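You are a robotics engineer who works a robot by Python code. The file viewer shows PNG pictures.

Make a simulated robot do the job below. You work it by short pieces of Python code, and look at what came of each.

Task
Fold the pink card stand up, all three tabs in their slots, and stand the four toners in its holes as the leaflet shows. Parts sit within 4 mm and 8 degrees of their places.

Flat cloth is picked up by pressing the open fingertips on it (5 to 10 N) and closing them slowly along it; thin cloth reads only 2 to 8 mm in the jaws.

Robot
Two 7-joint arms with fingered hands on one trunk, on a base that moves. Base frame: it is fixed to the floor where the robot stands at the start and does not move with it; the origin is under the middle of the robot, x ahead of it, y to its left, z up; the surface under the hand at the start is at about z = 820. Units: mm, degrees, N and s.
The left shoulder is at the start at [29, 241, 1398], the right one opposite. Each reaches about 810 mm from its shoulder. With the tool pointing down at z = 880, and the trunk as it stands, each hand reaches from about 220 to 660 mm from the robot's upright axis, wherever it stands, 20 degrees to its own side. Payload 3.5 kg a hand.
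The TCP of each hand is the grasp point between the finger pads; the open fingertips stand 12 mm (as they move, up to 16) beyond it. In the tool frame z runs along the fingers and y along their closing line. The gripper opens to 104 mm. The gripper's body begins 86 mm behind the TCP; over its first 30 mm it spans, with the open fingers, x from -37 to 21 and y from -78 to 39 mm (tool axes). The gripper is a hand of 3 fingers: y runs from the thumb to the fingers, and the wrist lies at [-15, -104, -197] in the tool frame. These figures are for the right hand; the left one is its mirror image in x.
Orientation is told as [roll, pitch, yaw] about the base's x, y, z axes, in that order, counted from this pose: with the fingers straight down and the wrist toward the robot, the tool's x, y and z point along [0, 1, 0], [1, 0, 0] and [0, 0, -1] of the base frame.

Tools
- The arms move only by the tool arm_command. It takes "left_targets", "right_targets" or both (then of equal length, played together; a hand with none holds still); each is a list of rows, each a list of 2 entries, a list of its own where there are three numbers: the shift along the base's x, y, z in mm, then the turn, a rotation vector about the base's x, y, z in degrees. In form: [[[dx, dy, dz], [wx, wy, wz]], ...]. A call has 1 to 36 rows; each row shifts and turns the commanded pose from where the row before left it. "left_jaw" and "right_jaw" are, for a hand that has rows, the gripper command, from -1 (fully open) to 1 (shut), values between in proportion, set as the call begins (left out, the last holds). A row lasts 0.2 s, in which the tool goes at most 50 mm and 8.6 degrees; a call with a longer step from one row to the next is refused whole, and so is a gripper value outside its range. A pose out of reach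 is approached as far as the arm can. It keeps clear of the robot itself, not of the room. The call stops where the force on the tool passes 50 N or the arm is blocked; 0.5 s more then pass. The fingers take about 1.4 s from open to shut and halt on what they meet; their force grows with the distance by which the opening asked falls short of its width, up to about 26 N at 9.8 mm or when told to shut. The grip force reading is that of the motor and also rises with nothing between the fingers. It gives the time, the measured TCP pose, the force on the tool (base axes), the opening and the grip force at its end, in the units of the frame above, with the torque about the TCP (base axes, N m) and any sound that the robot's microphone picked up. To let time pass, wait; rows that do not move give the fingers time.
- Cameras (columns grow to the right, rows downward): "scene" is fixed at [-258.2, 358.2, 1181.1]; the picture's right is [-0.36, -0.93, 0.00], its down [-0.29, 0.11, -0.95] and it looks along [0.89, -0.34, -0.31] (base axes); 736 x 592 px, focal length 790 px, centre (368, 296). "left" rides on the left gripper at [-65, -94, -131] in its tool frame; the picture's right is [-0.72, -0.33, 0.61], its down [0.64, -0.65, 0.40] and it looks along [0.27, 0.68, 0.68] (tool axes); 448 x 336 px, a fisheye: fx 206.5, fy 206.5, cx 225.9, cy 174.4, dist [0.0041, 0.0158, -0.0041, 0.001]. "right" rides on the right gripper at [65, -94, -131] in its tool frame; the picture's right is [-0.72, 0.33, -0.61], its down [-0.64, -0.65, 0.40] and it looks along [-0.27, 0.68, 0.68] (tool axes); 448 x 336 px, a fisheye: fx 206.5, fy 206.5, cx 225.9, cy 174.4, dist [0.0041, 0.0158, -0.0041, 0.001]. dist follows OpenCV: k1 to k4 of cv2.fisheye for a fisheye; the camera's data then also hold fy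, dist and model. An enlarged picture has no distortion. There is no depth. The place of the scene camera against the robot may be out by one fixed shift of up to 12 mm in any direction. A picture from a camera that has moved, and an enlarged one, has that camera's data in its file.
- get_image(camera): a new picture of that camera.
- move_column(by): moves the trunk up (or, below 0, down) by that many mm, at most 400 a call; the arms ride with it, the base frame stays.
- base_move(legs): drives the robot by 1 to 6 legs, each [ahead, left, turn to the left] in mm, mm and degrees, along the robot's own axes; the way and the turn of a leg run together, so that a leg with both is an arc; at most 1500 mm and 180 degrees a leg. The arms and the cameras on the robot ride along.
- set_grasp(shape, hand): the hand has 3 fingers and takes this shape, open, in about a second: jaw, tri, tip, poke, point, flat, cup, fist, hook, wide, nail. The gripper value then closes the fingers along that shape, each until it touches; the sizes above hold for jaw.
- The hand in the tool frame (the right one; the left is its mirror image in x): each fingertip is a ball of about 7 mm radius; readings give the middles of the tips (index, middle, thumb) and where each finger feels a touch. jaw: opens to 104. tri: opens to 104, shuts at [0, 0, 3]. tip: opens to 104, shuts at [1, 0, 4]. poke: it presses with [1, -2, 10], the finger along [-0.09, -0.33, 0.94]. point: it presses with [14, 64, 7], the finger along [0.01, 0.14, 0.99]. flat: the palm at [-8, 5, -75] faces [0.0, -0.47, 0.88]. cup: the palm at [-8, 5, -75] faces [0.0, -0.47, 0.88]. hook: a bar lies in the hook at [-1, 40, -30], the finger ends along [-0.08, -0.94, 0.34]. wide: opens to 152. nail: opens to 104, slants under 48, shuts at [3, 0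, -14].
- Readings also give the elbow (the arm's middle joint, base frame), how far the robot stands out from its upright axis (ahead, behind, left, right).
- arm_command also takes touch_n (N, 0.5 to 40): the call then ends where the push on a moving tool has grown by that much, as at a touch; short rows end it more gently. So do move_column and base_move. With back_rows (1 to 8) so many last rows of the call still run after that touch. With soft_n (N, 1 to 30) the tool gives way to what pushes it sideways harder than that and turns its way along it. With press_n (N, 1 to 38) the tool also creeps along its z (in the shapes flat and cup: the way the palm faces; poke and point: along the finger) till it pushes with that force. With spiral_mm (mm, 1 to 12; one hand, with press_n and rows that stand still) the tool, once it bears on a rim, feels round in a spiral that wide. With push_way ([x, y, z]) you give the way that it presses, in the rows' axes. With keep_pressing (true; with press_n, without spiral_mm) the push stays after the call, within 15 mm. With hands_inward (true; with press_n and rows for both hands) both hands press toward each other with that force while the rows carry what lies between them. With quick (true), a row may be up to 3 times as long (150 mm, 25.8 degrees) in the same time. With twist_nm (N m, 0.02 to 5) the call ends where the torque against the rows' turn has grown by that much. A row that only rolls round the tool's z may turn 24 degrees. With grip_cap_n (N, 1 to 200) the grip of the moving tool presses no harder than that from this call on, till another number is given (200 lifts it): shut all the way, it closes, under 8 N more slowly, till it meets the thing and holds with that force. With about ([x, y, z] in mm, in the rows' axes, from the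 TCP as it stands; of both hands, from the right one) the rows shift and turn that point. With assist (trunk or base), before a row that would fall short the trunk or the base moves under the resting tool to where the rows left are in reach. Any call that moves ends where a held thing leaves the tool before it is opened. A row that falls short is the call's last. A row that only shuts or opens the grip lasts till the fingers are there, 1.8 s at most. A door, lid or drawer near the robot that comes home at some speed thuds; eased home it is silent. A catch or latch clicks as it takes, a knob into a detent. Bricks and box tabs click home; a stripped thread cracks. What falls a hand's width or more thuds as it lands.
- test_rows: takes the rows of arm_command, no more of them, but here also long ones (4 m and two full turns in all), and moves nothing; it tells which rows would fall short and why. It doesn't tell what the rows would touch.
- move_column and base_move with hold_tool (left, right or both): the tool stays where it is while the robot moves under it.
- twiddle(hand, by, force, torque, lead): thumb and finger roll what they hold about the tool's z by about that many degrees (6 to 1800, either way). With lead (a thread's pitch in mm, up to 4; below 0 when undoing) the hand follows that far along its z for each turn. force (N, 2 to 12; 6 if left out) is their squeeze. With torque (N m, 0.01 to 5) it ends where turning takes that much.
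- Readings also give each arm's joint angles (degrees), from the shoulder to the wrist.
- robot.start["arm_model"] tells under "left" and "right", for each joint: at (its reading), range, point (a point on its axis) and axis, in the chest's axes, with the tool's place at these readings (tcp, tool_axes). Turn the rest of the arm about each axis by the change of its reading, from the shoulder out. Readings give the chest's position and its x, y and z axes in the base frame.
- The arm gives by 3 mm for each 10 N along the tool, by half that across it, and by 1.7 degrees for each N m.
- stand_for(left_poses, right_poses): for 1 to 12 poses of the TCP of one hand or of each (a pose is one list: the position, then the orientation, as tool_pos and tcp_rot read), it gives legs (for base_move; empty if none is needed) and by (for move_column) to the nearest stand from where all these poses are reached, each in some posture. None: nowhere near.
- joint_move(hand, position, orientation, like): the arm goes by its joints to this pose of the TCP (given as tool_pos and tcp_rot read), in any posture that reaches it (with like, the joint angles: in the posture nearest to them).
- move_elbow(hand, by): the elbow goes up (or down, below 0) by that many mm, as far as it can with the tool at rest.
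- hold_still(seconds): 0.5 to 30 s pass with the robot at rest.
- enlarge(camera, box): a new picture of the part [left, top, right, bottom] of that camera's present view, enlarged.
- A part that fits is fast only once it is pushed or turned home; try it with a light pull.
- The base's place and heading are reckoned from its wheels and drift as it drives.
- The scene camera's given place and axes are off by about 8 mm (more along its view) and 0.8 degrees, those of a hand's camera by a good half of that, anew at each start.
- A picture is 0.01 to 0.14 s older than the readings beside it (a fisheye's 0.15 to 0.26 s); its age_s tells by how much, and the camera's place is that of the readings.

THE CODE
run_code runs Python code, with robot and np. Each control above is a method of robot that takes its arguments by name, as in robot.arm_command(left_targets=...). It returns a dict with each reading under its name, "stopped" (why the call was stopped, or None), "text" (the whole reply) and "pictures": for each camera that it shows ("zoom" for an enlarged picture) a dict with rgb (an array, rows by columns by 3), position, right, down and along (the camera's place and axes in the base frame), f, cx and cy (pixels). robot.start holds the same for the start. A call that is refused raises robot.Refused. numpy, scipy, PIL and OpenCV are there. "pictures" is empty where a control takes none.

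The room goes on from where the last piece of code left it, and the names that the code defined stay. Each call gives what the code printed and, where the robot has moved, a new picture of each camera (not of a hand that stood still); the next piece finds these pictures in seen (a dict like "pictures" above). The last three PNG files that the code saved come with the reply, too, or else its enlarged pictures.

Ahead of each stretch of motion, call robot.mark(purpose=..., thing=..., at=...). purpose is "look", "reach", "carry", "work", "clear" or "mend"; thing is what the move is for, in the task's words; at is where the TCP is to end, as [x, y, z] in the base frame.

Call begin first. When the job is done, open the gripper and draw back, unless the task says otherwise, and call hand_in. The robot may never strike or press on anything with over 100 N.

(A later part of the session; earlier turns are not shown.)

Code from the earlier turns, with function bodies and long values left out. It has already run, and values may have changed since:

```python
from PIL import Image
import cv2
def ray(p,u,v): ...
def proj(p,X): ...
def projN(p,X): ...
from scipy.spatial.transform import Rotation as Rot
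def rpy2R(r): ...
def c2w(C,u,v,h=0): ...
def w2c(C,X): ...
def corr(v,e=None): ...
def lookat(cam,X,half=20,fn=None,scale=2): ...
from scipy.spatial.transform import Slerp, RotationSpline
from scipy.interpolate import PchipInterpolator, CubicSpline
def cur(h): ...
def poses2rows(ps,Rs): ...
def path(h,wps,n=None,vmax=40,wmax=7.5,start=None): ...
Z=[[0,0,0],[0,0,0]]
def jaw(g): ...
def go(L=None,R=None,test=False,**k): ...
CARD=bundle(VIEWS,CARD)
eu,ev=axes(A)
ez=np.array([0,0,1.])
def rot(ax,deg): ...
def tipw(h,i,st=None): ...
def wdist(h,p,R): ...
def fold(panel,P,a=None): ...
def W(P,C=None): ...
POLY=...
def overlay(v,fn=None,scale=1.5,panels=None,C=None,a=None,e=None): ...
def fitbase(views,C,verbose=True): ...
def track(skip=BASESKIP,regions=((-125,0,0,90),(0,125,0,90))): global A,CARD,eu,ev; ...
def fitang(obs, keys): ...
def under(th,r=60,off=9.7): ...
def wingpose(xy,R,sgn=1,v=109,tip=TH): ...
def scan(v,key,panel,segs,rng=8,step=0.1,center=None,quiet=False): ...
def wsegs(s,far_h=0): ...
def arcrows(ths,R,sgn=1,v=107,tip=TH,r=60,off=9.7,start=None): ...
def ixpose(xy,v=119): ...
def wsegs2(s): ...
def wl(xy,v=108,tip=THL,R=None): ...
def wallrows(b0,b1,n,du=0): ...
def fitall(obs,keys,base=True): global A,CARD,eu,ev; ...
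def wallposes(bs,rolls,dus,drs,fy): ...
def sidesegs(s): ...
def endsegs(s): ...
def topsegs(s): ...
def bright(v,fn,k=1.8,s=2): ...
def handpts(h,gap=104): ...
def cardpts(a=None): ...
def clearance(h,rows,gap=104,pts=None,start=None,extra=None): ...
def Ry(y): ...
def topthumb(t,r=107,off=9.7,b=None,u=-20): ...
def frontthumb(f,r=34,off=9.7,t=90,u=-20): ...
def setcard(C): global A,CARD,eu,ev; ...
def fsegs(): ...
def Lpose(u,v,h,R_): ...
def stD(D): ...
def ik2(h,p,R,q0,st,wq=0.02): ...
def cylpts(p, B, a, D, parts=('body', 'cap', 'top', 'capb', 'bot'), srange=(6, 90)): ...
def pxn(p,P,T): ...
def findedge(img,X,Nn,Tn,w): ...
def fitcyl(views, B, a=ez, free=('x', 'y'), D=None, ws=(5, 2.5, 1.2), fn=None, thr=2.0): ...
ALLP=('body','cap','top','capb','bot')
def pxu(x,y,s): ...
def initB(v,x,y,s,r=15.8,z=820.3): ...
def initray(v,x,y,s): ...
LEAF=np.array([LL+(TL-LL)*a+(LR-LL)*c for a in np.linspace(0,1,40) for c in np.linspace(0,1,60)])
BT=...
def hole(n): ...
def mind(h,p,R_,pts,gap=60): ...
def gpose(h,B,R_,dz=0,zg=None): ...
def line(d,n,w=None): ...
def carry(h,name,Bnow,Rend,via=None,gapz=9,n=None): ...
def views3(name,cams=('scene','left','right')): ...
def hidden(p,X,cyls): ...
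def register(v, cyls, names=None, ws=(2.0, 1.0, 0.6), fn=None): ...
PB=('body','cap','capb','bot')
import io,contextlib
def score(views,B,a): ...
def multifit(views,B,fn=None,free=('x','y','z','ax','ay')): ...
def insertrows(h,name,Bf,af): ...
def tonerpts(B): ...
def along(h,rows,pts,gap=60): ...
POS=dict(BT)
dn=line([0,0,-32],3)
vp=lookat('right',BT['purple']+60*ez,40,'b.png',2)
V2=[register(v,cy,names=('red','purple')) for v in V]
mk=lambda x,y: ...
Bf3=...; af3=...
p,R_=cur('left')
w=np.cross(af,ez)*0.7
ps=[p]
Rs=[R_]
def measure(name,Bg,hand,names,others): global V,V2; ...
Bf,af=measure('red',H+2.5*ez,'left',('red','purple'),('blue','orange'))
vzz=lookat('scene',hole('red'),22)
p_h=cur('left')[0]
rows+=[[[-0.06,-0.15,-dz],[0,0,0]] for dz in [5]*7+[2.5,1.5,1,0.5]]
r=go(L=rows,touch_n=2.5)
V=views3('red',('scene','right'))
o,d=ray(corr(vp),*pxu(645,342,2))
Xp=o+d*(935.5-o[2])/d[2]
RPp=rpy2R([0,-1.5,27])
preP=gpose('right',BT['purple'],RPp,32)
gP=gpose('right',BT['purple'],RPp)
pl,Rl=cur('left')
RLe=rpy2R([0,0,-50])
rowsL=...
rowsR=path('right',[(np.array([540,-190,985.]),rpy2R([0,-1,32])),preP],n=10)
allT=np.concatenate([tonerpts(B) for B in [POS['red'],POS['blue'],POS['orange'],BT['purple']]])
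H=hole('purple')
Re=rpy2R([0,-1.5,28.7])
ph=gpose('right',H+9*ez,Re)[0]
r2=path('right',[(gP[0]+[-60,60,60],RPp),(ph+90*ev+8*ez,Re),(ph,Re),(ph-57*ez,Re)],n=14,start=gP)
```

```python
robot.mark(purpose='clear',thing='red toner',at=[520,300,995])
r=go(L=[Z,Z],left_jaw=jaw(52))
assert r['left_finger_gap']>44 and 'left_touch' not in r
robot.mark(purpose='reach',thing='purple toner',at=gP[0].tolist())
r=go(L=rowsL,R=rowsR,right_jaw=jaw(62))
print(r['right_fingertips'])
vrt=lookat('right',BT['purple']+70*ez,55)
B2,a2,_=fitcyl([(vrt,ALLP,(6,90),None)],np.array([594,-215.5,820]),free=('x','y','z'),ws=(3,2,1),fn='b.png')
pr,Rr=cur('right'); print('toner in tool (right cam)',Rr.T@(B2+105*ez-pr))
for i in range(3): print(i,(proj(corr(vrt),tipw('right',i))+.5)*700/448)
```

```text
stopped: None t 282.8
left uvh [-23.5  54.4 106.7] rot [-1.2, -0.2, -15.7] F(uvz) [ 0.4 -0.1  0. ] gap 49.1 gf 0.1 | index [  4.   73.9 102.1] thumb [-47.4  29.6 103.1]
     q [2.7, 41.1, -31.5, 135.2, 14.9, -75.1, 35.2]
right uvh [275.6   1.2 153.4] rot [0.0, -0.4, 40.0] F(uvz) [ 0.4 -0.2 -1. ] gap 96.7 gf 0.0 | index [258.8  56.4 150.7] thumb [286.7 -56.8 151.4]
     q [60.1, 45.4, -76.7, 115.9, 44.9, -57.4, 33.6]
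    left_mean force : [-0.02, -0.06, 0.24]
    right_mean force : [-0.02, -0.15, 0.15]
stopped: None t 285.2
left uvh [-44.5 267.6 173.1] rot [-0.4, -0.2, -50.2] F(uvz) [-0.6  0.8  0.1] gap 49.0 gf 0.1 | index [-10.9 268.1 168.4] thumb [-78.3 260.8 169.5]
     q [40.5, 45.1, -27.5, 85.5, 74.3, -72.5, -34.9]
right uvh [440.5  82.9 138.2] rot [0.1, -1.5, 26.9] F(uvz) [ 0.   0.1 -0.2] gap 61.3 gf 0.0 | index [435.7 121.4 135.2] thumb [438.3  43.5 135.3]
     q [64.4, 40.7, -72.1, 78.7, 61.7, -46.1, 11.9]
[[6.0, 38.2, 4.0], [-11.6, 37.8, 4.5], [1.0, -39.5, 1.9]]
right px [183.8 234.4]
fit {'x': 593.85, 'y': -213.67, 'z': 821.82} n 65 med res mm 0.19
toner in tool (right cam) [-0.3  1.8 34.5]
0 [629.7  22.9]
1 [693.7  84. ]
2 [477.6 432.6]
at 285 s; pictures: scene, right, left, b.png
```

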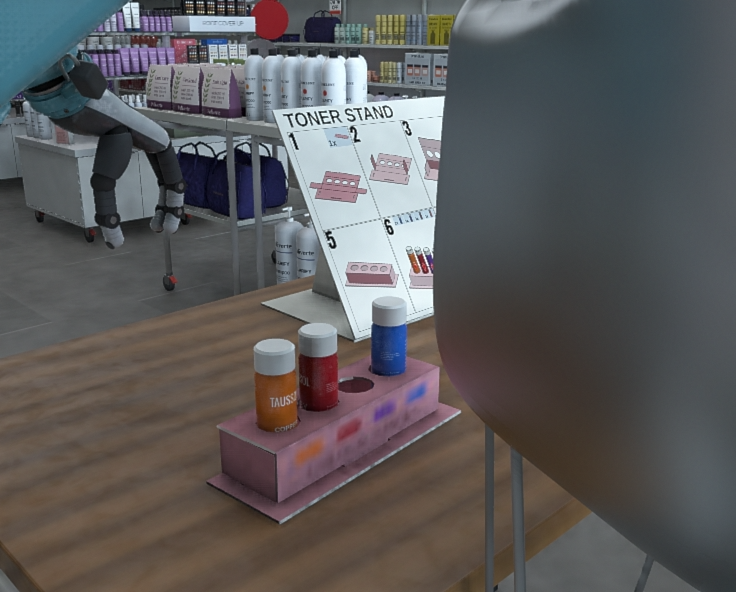

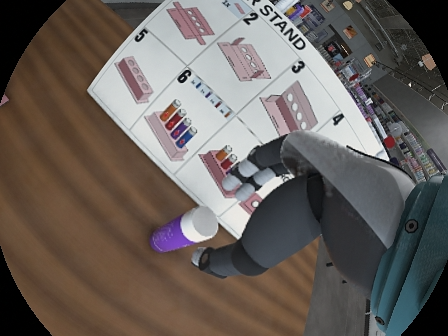

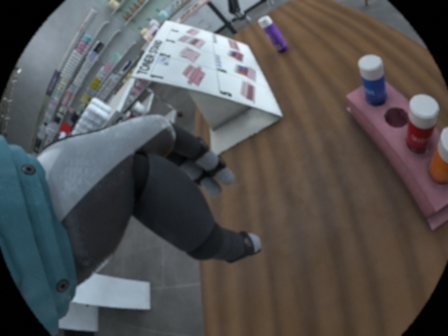

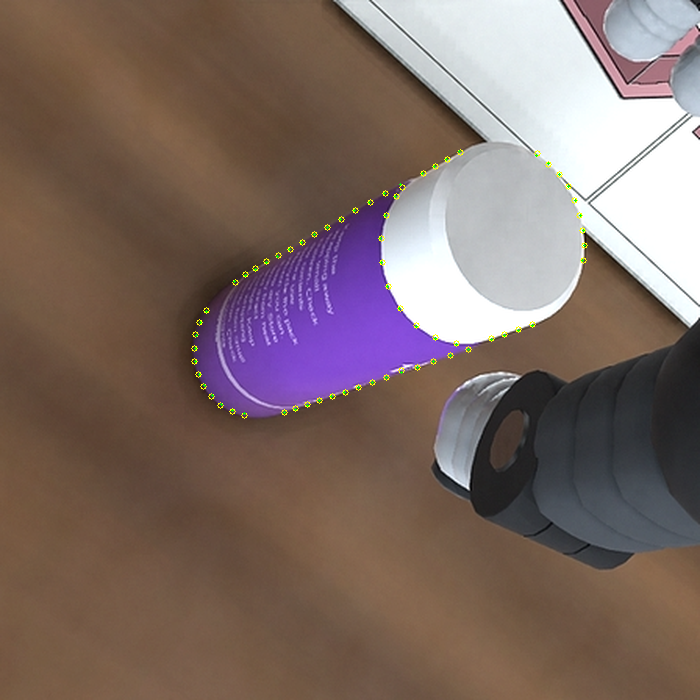

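```python
d=Rr@(Rr.T@(B2+105*ez-pr)-np.array([-2.0,-1.8,2.5])); print(d)
r=go(R=line(d,4))
r=go(R=[Z]*5,right_jaw=1.0,grip_cap_n=7)
print(r['right_fingertips'])
pr,Rr=cur('right')
vrt=lookat('right',BT['purple']+60*ez,55)
B3,a3=multifit([(vrt,('body','capb','bot','top'),(6,70),None)],B2,'a.png'); print(B3,np.degrees(a3[:2]))
Bnow=np.r_[B3[:2],820]
Re=rot(ez,1.7)@Rr
H=hole('purple')
rows,end=carry('right','purple',Bnow,Re,via=[Bnow+np.array([-30,80,52.]),H+135*ev+30*eu+14*ez,H+75*ev+14*ez,H+40*ev+13*ez],gapz=7); print(wdist('right',end,Re))
print('leaflet',along('right',rows,LEAF,35)); print('toners',along('right',rows+line([0,0,-54],3),np.concatenate([tonerpts(POS[k]) for k in('red','blue')]),50))
go(R=rows+line([0,0,-54],3),test=True)
```

```text
[  3.2   3.6 -31.9]
stopped: None t 286.4
left uvh [-44.6 267.2 173.2] rot [-0.2, -0.1, -50.1] F(uvz) [ 0.9  0.1 -0.4] gap 49.0 gf 0.1 | index [-11.  267.8 168.4] thumb [-78.4 260.3 169.7]
     q [40.5, 45.2, -27.4, 85.9, 74.1, -72.5, -34.5]
right uvh [439.8  86.  106. ] rot [0.0, -1.5, 26.9] F(uvz) [-0.4  0.2  1.1] gap 61.3 gf 0.0 | index [435.  124.5 103. ] thumb [437.6  46.7 103.1]
     q [63.0, 38.4, -74.7, 73.9, 61.5, -41.5, 11.1]
stopped: None t 289.2
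left uvh [-44.6 267.2 173.2] rot [-0.2, -0.1, -50.1] F(uvz) [0.8 0.9 0.1] gap 49.0 gf 0.1 | index [-11.  267.8 168.4] thumb [-78.4 260.3 169.7]
     q [40.5, 45.2, -27.4, 85.9, 74.1, -72.5, -34.5]
right uvh [439.4  86.2 106.2] rot [0.0, -1.4, 26.9] F(uvz) [-0.   0.4 -0.4] gap 26.6 gf 5.9 | index [433.8 105.9 102.8] thumb [438.5  62.3 102.2]
     q [63.0, 38.5, -74.7, 74.0, 61.5, -41.4, 11.1]
    left_mean force : [-0.08, 0.06, -0.06]
    right_mean force : [0.01, -0.16, -0.03]
    right_touch : [[4.5, 15.5, 4.2], [-8.2, 13.9, 3.6], [0.4, -18.1, 3.1]]
[[6.2, 19.4, 3.9], [-11.3, 18.7, 3.9], [0.2, -24.0, 3.4]]
right px [193.8 232.9]
code110:10: RuntimeWarning: invalid value encountered in sqrt
  c=r/L; s_=np.sqrt(1-c*c)
scores [526, 526, 526, 525, 525, 524, 524, 523, 522, 518]
fit {'x': 591.51, 'y': -213.92, 'z': 821.39, 'ax': 0.016, 'ay': 0.007} n 55 med res mm 0.05
[ 591.5 -213.9  821.4] [0.9 0.4]
foot path (u,v,h) [[437, 83, 4], [430, 83, 13], [417, 84, 23], [397, 87, 36], [370, 92, 46], [342, 99, 50], [311, 109, 52], [277, 122, 54], [241, 137, 56], [205, 152, 57], [170, 166, 58], [138, 179, 59], [108, 189, 60], [84, 194, 60], [66, 195, 60], [55, 189, 61], [45, 170, 61], [29, 139, 61], [22, 113, 60], [24, 89, 59], [24, 72, 57], [24, 60, 55], [24, 53, 54]]
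412.58736225529515
leaflet [95, 99, 105, 111, 116, 118, 114, 107, 100, 91, 84, 84, 92, 107, 124, 139, 152, 172, 197, 213, 223, 232, 238]
toners [293, 291, 286, 275, 260, 241, 218, 187, 158, 132, 113, 102, 99, 99, 99, 96, 82, 66, 55, 51, 49, 49, 49, 37, 28, 28]
every row is in reach
right fingertips at the last pose, as now bent (base frame): [[383.0, 153.0, 928.0], [390.0, 137.0, 928.0], [348.0, 127.0, 928.0]]
at 289 s; pictures: scene, right, a.png
```

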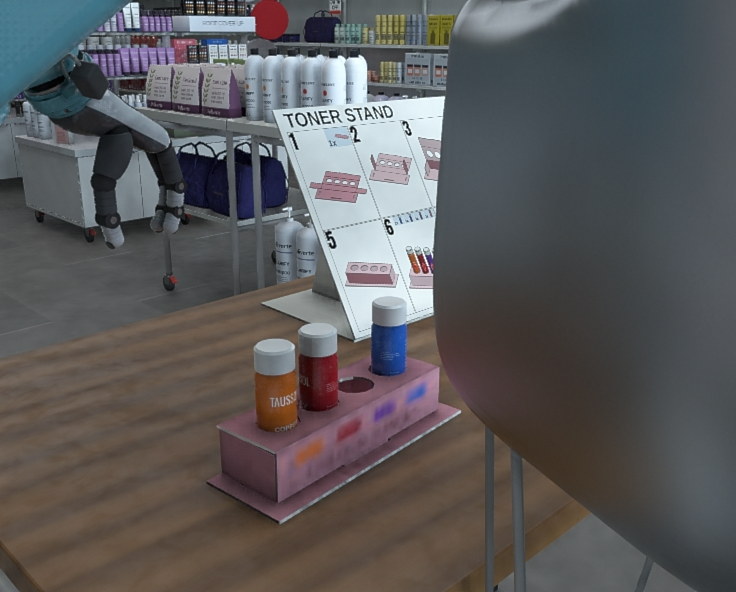

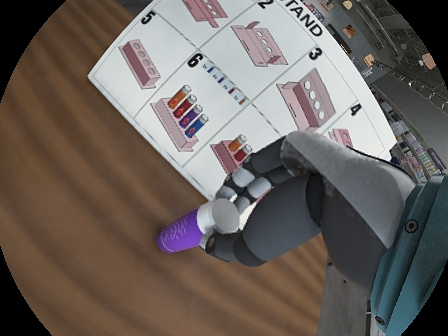

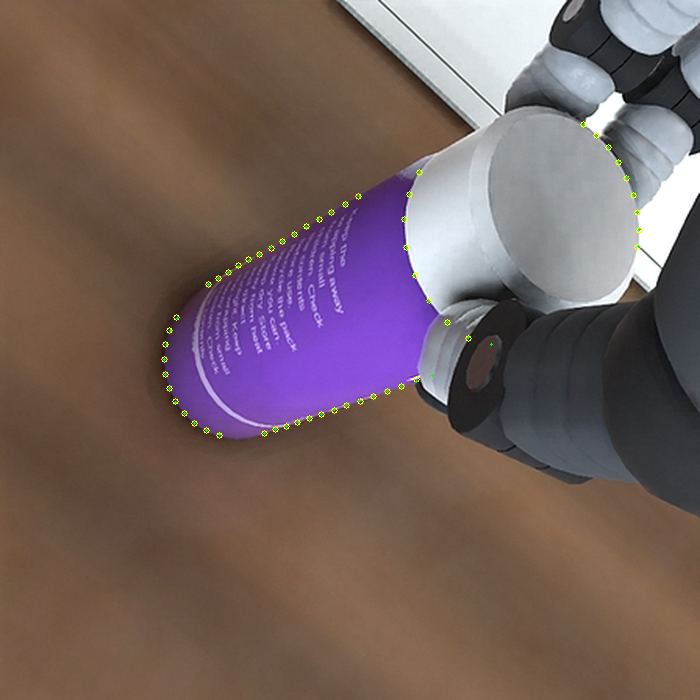

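```python
def carry2(h,name,Bnow,Rend,via,gapz,n):
    p,R_=cur(h); off=R_.T@(Bnow-p); feet=np.array([Bnow]+via+[hole(name)+gapz*ez])
    s=np.r_[0,np.cumsum(np.linalg.norm(np.diff(feet,axis=0),axis=1))]
    t=np.linspace(0,1,n+1); t=(t-np.sin(2*np.pi*t)/(2*np.pi)*0.8)**0.92
    F=PchipInterpolator(s,feet)(t*s[-1]); Rs=Slerp([0,1],Rot.from_matrix([R_,Rend]))(np.clip(t,0,1)).as_matrix()
    print([np.round(w2c(CARD,f)).astype(int).tolist() for f in F])
    print('gap to neighbours',[round(min(np.linalg.norm((f-POS[k])[:2]) for k in('red','blue'))-34) for f in F])
    ps=np.array([f-Q@off for f,Q in zip(F,Rs)]); return poses2rows(ps,Rs),ps[-1]
C_=lambda u,v,h:c2w(CARD,u,v,h)
rows,end=carry2('right','purple',Bnow,Re,[Bnow+12*ez-1*eu,C_(380,93,50),C_(200,112,61),C_(80,120,61),C_(38,110,60),C_(25,85,58)],7,22)
print(max(np.linalg.norm(r_[0]) for r_ in rows))
print('leaflet',along('right',rows,LEAF,35))
t=robot.test_rows(right_targets=rows+line([0,0,-54],3))['text']; print(t)
```

```text
[[440, 83, -3], [440, 83, 4], [438, 84, 11], [434, 84, 19], [424, 86, 30], [405, 89, 42], [381, 93, 50], [354, 96, 53], [322, 100, 56], [286, 104, 59], [247, 108, 60], [207, 111, 61], [168, 115, 61], [131, 119, 61], [98, 121, 61], [67, 119, 61], [41, 114, 60], [31, 98, 59], [24, 83, 58], [22, 72, 56], [22, 64, 55], [23, 58, 54], [24, 53, 54]]
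gap to neighbours [335, 335, 334, 329, 319, 301, 277, 251, 221, 186, 149, 113, 81, 55, 38, 32, 34, 26, 23, 16, 14, 14, 14]
39.86764391466147
leaflet [95, 98, 102, 106, 112, 116, 119, 121, 123, 125, 127, 128, 130, 141, 159, 180, 200, 215, 226, 232, 236, 239]
every row is in reach
right fingertips at the last pose, as now bent (base frame): [[383.0, 153.0, 928.0], [390.0, 137.0, 928.0], [348.0, 127.0, 928.0]]
at 289 s; pictures: scene
```

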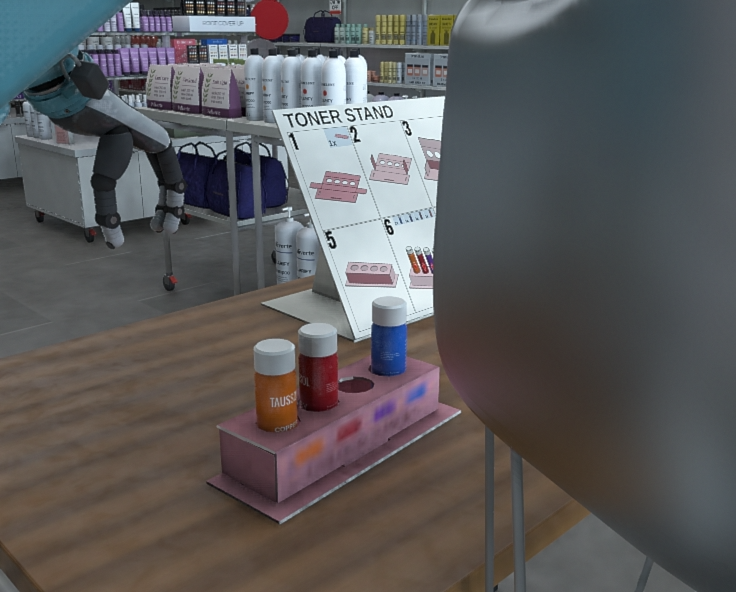

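```python
offB=Rr.T@(Bnow-pr)
robot.mark(purpose='carry',thing='purple toner',at=(end-53.5*ez).tolist())
r=go(R=rows); print(r['right_elbow'])
pr,Rr=cur('right'); Bg=pr+Rr@offB; print('kin',Bg-hole('purple'))
V=views3('purple')
for v,fn in zip(V,('a.png','b.png','c.png')): overlay(v,fn,1.5 if v['cam']=='scene' else 2,panels=['t'])
```

```text
stopped: None t 294.0
left uvh [-44.6 267.2 173.1] rot [-0.2, -0.1, -50.1] F(uvz) [0.  0.  0.1] gap 49.0 gf 0.0 | index [-11.  267.8 168.3] thumb [-78.4 260.3 169.6]
     q [40.4, 45.2, -27.4, 85.8, 74.1, -72.5, -34.6]
right uvh [ 23.7  57.6 160.8] rot [-0.1, -1.5, 28.7] F(uvz) [-0.3 -0.6 -0.1] gap 26.2 gf 7.4 | index [ 16.7  77.5 156.6] thumb [ 23.9  34.5 156.4]
     q [63.6, -1.2, -88.7, 101.0, 24.5, -84.4, 70.7]
    right_touch : [[4.0, 15.6, 4.2], [-7.1, 14.3, 3.5], [-0.6, -18.5, 3.2]]
[305.5, -202.9, 1160.4]
kin [1.8 0.6 5. ]
at 294 s; pictures: scene, right, a.png, b.png, c.png
```

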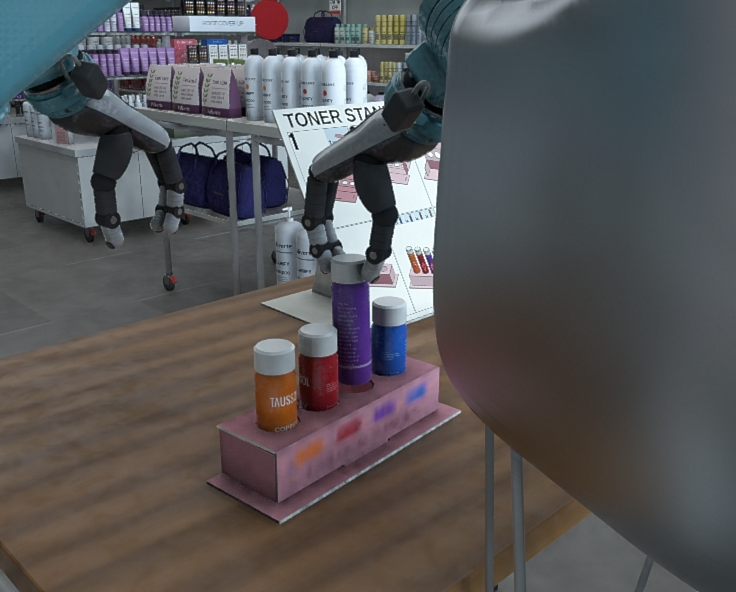

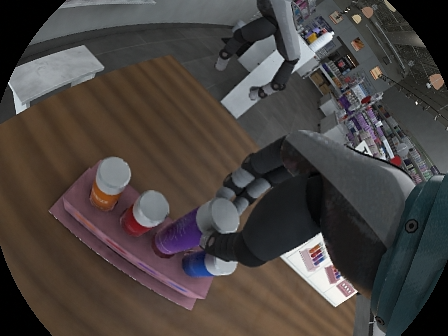

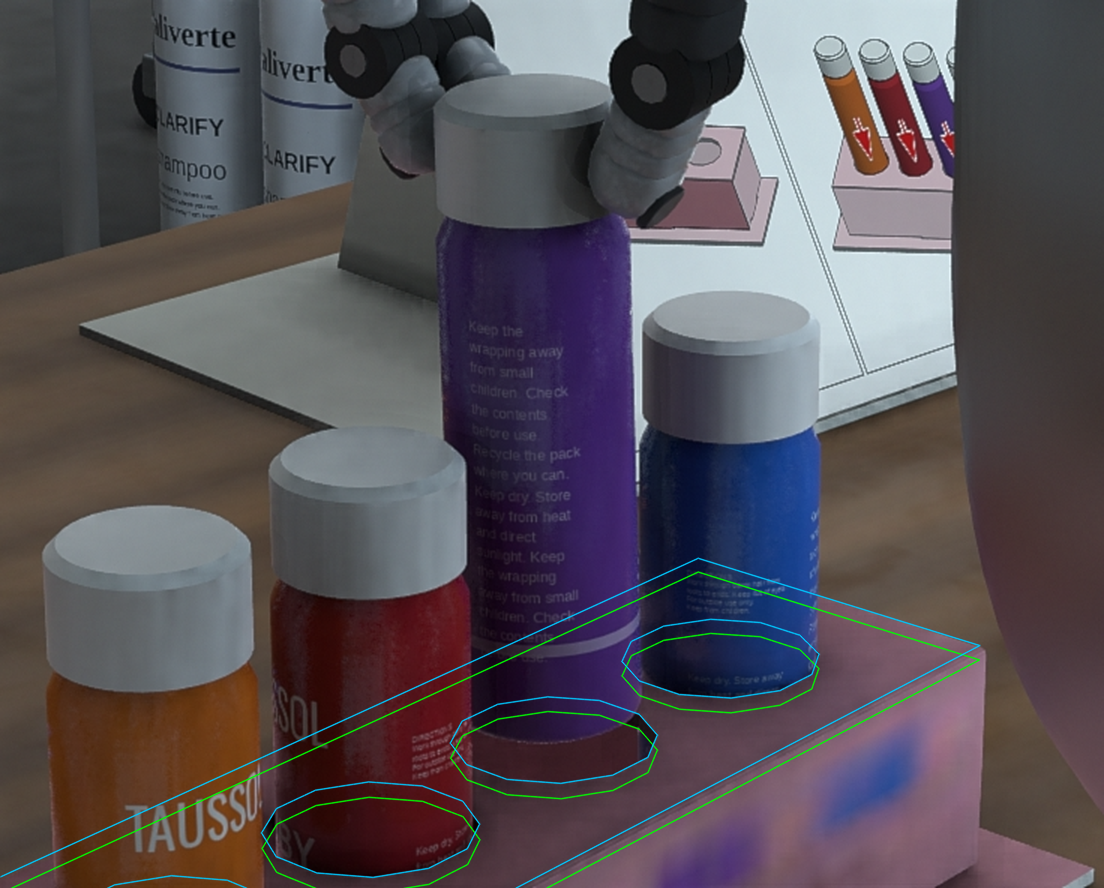

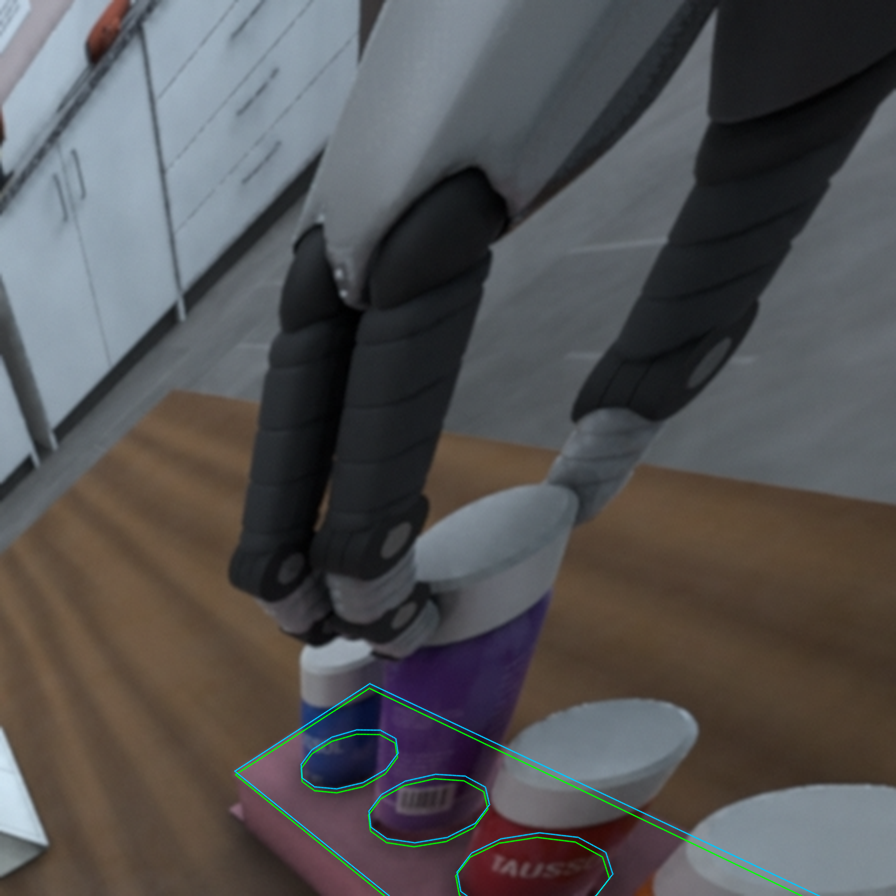

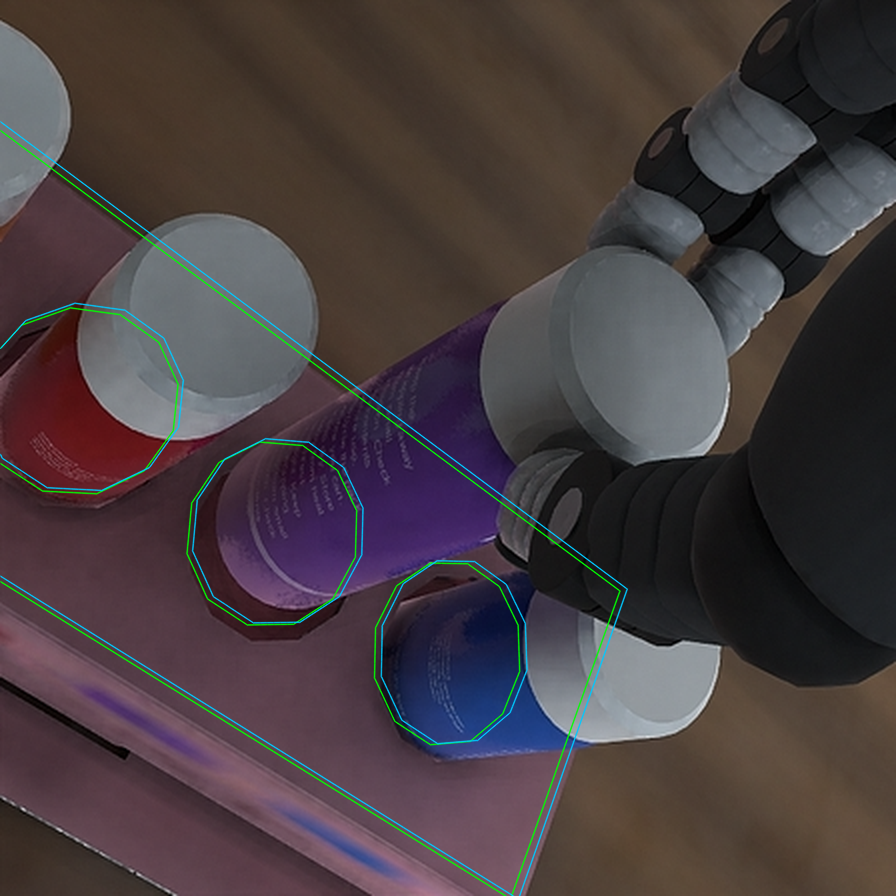

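```python
def hidden(p,X,cyls):
    o=np.array(p['position']); out=np.zeros(len(X),bool)
    for j,(B,a) in enumerate(cyls):
        for i,x in enumerate(X):
            d=o-x; d=d/np.linalg.norm(d); t=np.linspace(3 if j else 0,160,81)[:,None]; Q=x+t*d-B; s=Q@a; rr=np.linalg.norm(Q-s[:,None]*a,axis=1)
            out[i]|=((s>-1.0)&(s<118)&(rr<18)).any()
    return out
Bg=hole('purple')+7*ez
cy=[(Bg,ez)]+[(POS[k],ez) for k in('red','blue','orange')]
vR=dict(V[2]); pc=corr(vR); kk=pc['f']/np.linalg.norm(Bg-pc['position'])
vR['position']=np.array(vR['position'])-(np.array(pc['down'])*7.5+np.array(pc['right'])*1.0)/kk
V2=[register(V[0],cy,names=('purple','red','blue')),register(V[1],cy,names=('purple','blue'),ws=(1.5,1,.6)),register(vR,cy,names=('purple','red','blue'),ws=(1.2,.8,.6))]
overlay(V2[2],'c.png',2,panels=['t'])
B1,a1=multifit([(V2[0],ALLP,(6,90),None),(V2[2],('body','capb','bot','top'),(6,70),None)],Bg,'a.png'); print('scene+right',B1-hole('purple'),np.degrees(a1[:2]))
B2,a2,_=fitcyl([(V2[0],ALLP,(6,90),None),(V2[1],PB,(6,90),None)],B1,a1,free=('x','y','z','ax','ay'),ws=(1.5,1.0,0.8),fn='b.png'); print('scene+left',B2-hole('purple'),np.degrees(a2[:2]))
```

```text
scene shift [-0.2  0.2  0.2] n 29 med 0.06
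left shift [0.5 2.2 2.9] n 19 med 0.07
right shift [-1.2  0.5  0.9] n 25 med 0.07
scores [856, 839, 775, 774, 773, 761, 670, 659, 652, 612]
fit {'x': 366.41, 'y': 136.36, 'z': 875.05, 'ax': 0.036, 'ay': 0.022} n 109 med res mm 0.15
scene+right [ 0.9 -0.1  5.4] [2.1 1.3]
fit {'x': 366.18, 'y': 136.62, 'z': 875.37, 'ax': 0.022, 'ay': 0.027} n 115 med res mm 0.2
scene+left [0.7 0.2 5.7] [1.3 1.5]
at 294 s; pictures: c.png, a.png, b.png
```

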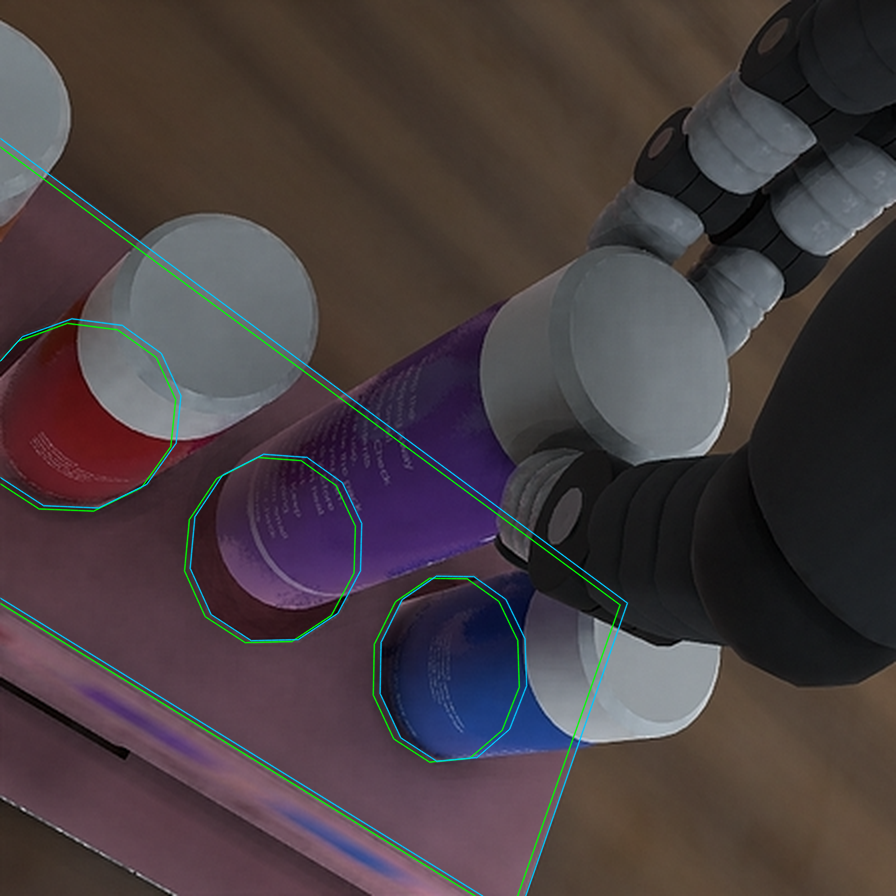

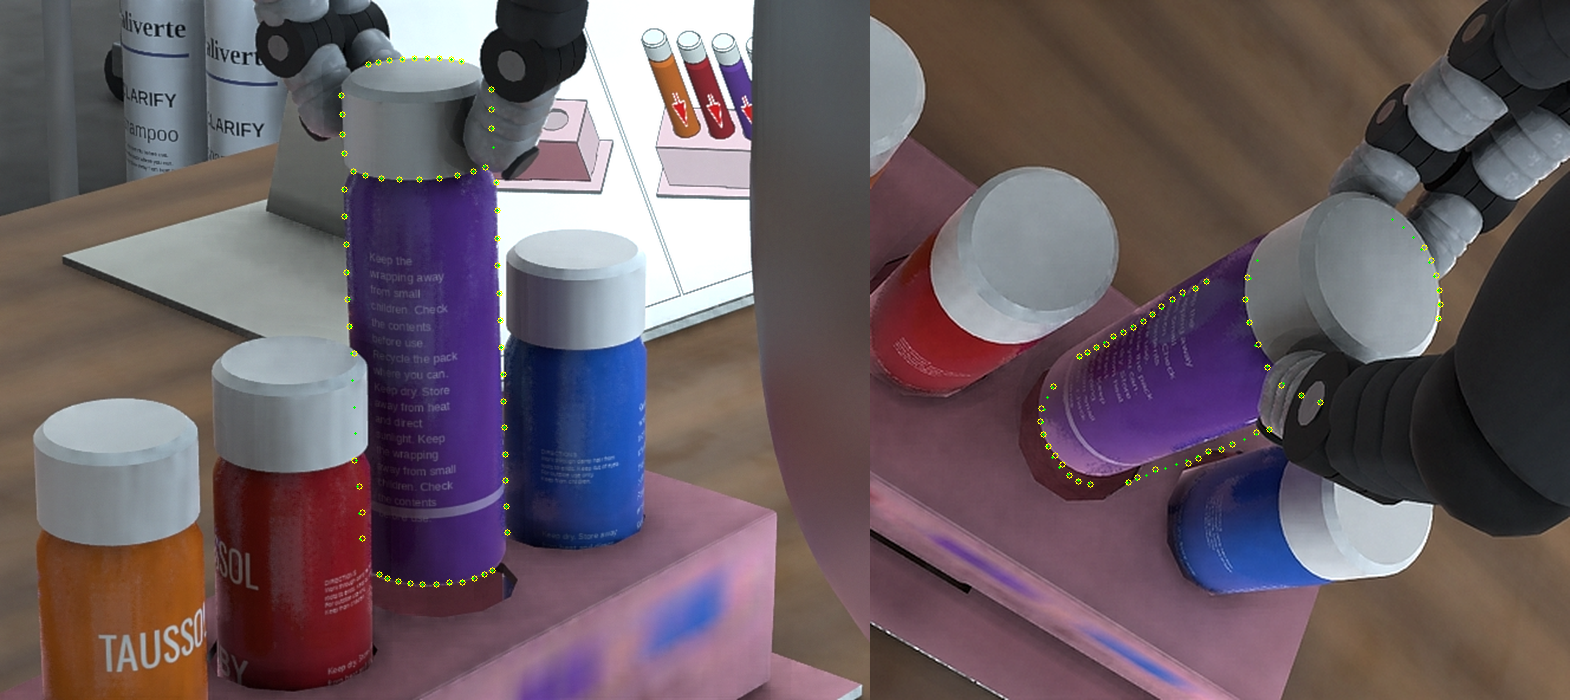

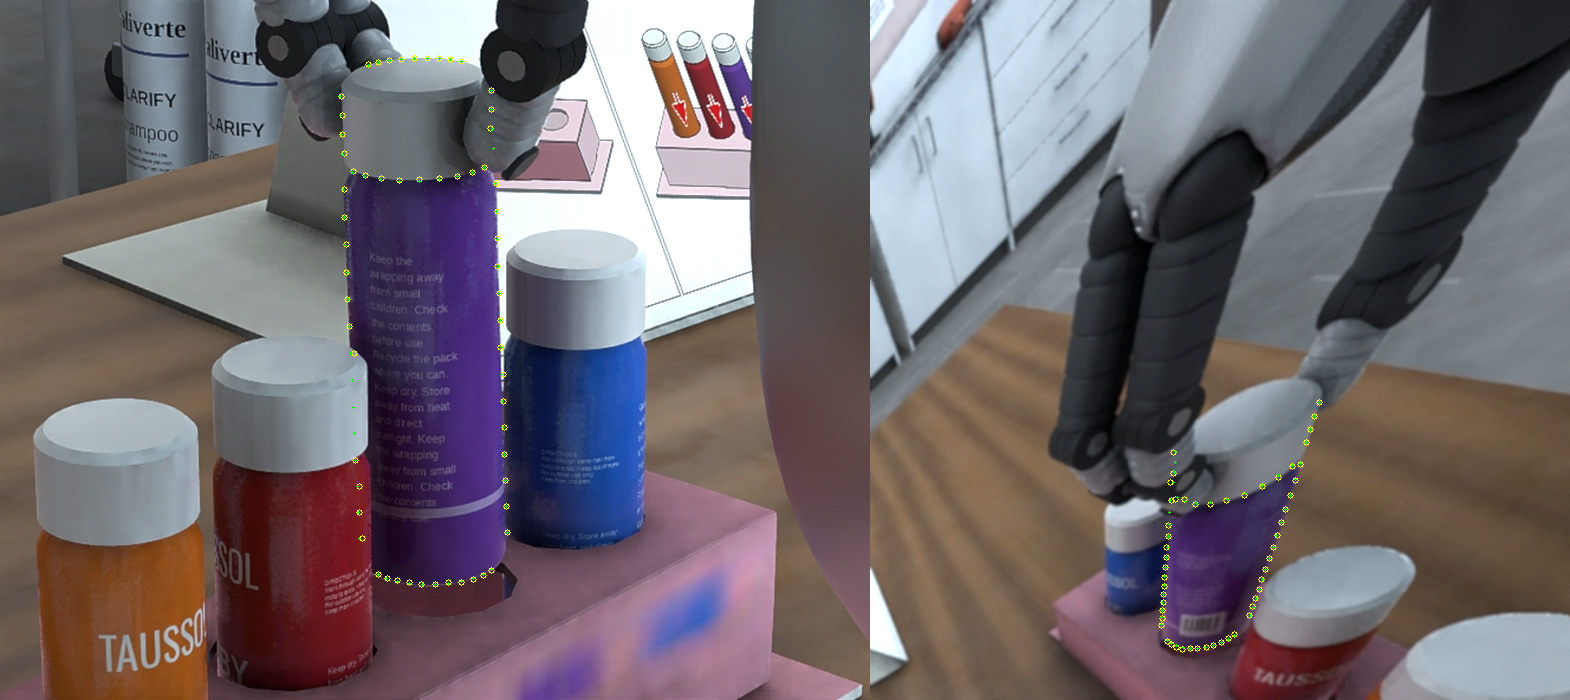

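```python
mS=lambda x,y: not(x*1.5<476 and y*1.5>430) and not(x*1.5>585 and y*1.5<225)
mR=lambda x,y: not(x*2>495 and y*2>445)
def multifit2(views,B,fn=None):
    best=[]
    with contextlib.redirect_stdout(io.StringIO()):
        for dx in(-2,0,2,4):
            for dy in(-2,0,2,4):
                B_,a_,_=fitcyl(views,B+np.array([dx,dy,0]),[0.015,0.025,1],free=('x','y','z','ax','ay'),ws=(1.6,1.0,0.7)); best.append((score(views,B_,a_),B_,a_))
    best.sort(key=lambda t:-t[0]); print('scores',[round(t[0]) for t in best])
    return fitcyl(views,best[0][1],best[0][2],free=('x','y','z','ax','ay'),ws=(0.7,),fn=fn)[:2]
B1,a1=multifit2([(V2[0],ALLP,(6,90),mS),(V2[2],('body','capb','bot','top'),(6,90),mR)],hole('purple')+5.5*ez,'a.png'); print('scene+right',B1-hole('purple'),np.degrees(a1[:2]))
B3,a3=multifit2([(V2[2],('body','capb','bot','top'),(6,90),mR)],hole('purple')+5.5*ez,'c.png'); print('right only',B3-hole('purple'),np.degrees(a3[:2]))
vzz=lookat('scene',hole('purple'),22); bright(vzz,'b.png',2.0,1.4)
```

```text
scores [765, 763, 759, 758, 756, 756, 755, 754, 750, 738, 715, 715, 700, 649, 626, 608]
fit {'x': 368.83, 'y': 135.55, 'z': 874.48, 'ax': 0.024, 'ay': 0.026} n 88 med res mm 0.17
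scene+right [ 3.3 -0.9  4.8] [1.4 1.5]
scores [488, 488, 485, 394, 365, 364, 335, 327, 326, 326, 314, 295, 266, 237, 236, 235]
fit {'x': 365.85, 'y': 139.56, 'z': 877.14, 'ax': 0.035, 'ay': 0.013} n 49 med res mm 0.1
right only [0.3 3.1 7.5] [2.  0.8]
scene px [354.3 384.5]
at 294 s; pictures: a.png, c.png, b.png
```

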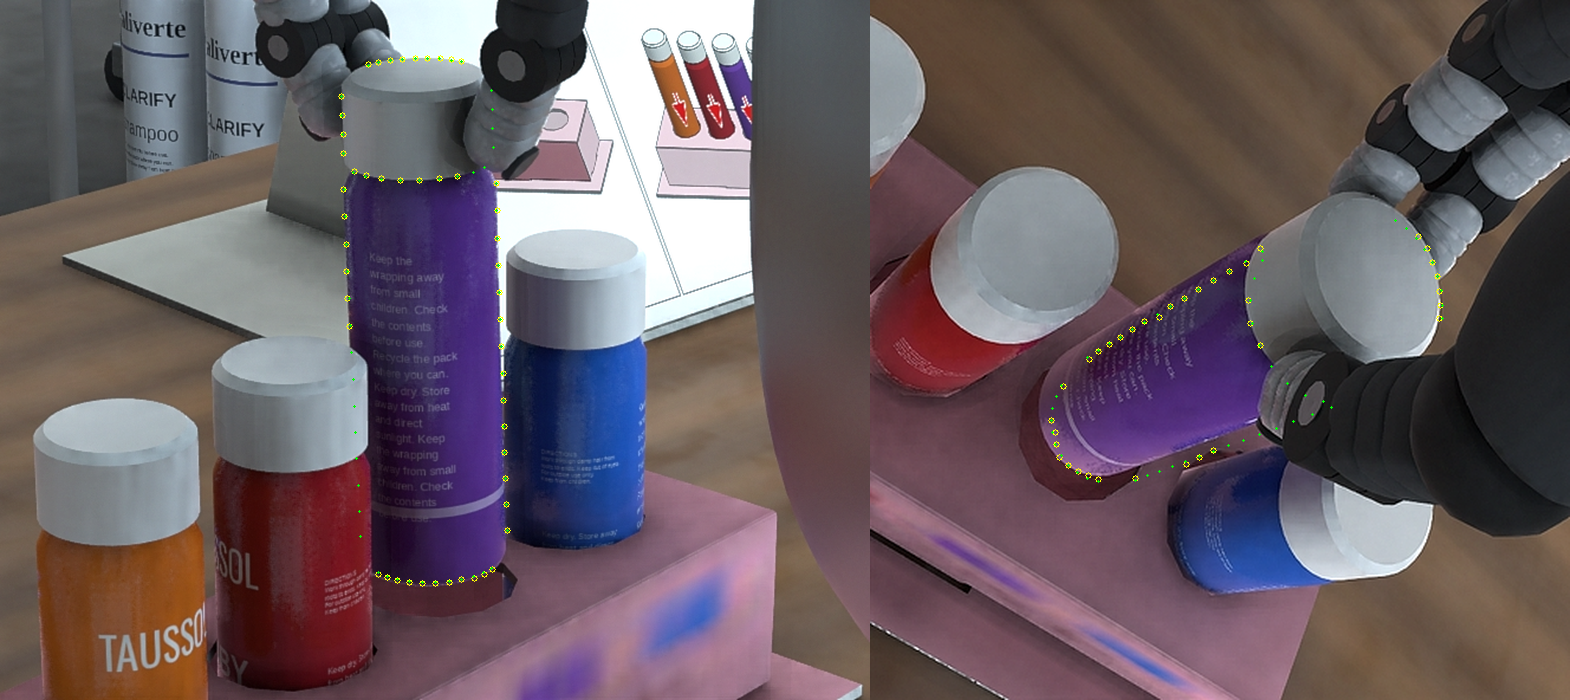

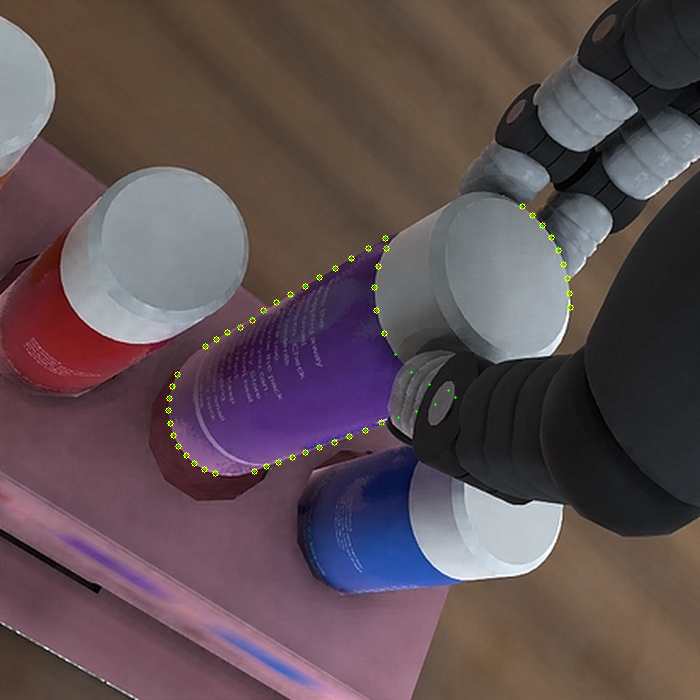

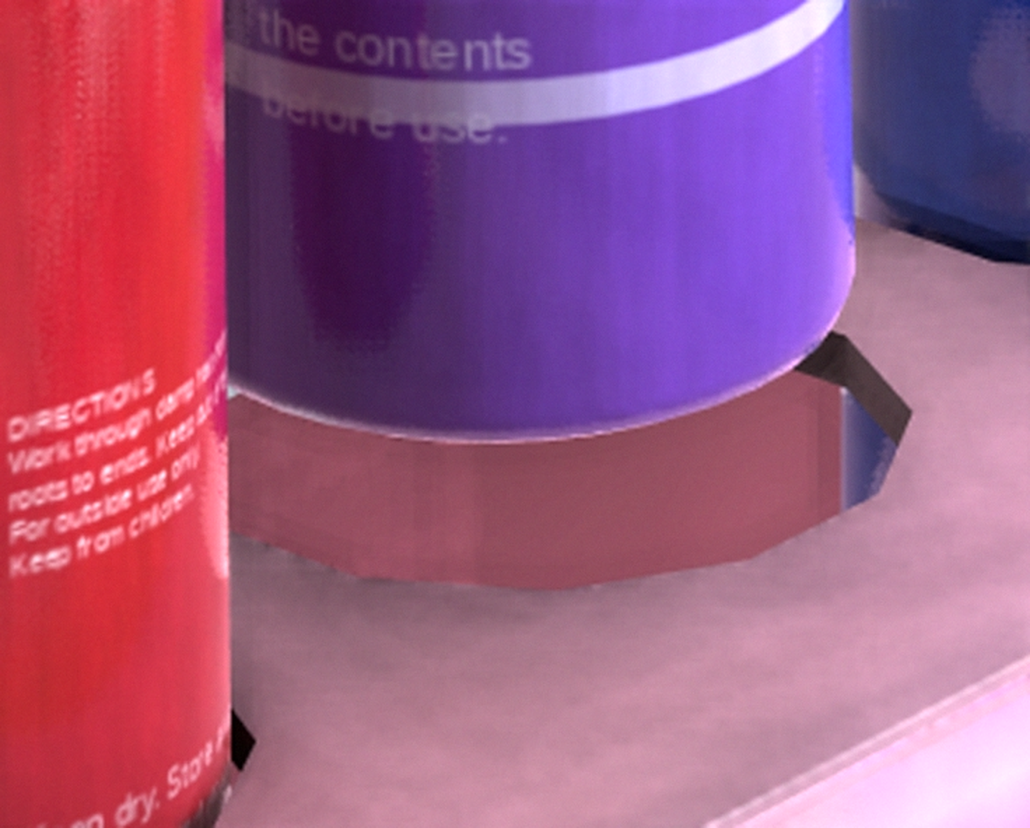

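```python
H=hole('purple')
vR2=lookat('right',H+4*ez,30); vL2=lookat('left',H+6*ez,26)
def drawv(v,fn,k=2.0):
    p=corr(v); sc=2.2; im=np.array(Image.fromarray(np.clip(v['rgb']*k,0,255).astype(np.uint8)).resize((int(448*sc),int(448*sc)),Image.LANCZOS))
    def pl_(X,col):
        x,y=projN(p,X); cv2.polylines(im,[np.round((np.stack([x,y],1)+.5)*sc*16-8).astype(np.int32)],False,col,1,cv2.LINE_AA,4)
    poly=POLY['t'][3]; pl_(W(fold('t',[(u,w,-3) for u,w in poly+poly[:1]])),(0,255,255))
    pl_(np.array([H-20*ez,H+60*ez]),(255,255,0))
    t=np.linspace(0,6.283,60)
    for z in(6.,): pl_(H+np.stack([17*np.cos(t),17*np.sin(t),z+0*t],1),(0,255,0))
    Image.fromarray(im).save(fn)
cy=[(H+6*ez,ez)]+[(POS[k],ez) for k in('red','blue','orange')]
vR2b=dict(vR2); vR2b['position']=np.array(vR2['position'])+(np.array(V2[2]['position'])-np.array(V[2]['position']))
print(np.array(V2[2]['position'])-np.array(V[2]['position']),vR2['position'],V[2]['position'],vR2.get('age_s'),V[2].get('age_s'))
drawv(vR2,'a.png'); drawv(vL2,'b.png')
```

```text
right px [166.3 241.5]
left px [397.2 113.1]
[1.8 2.7 0.2] [ 251.7  147.4 1113.3] [ 251.7  147.4 1113.3] 0.242 0.242
at 294 s; pictures: a.png, b.png
```

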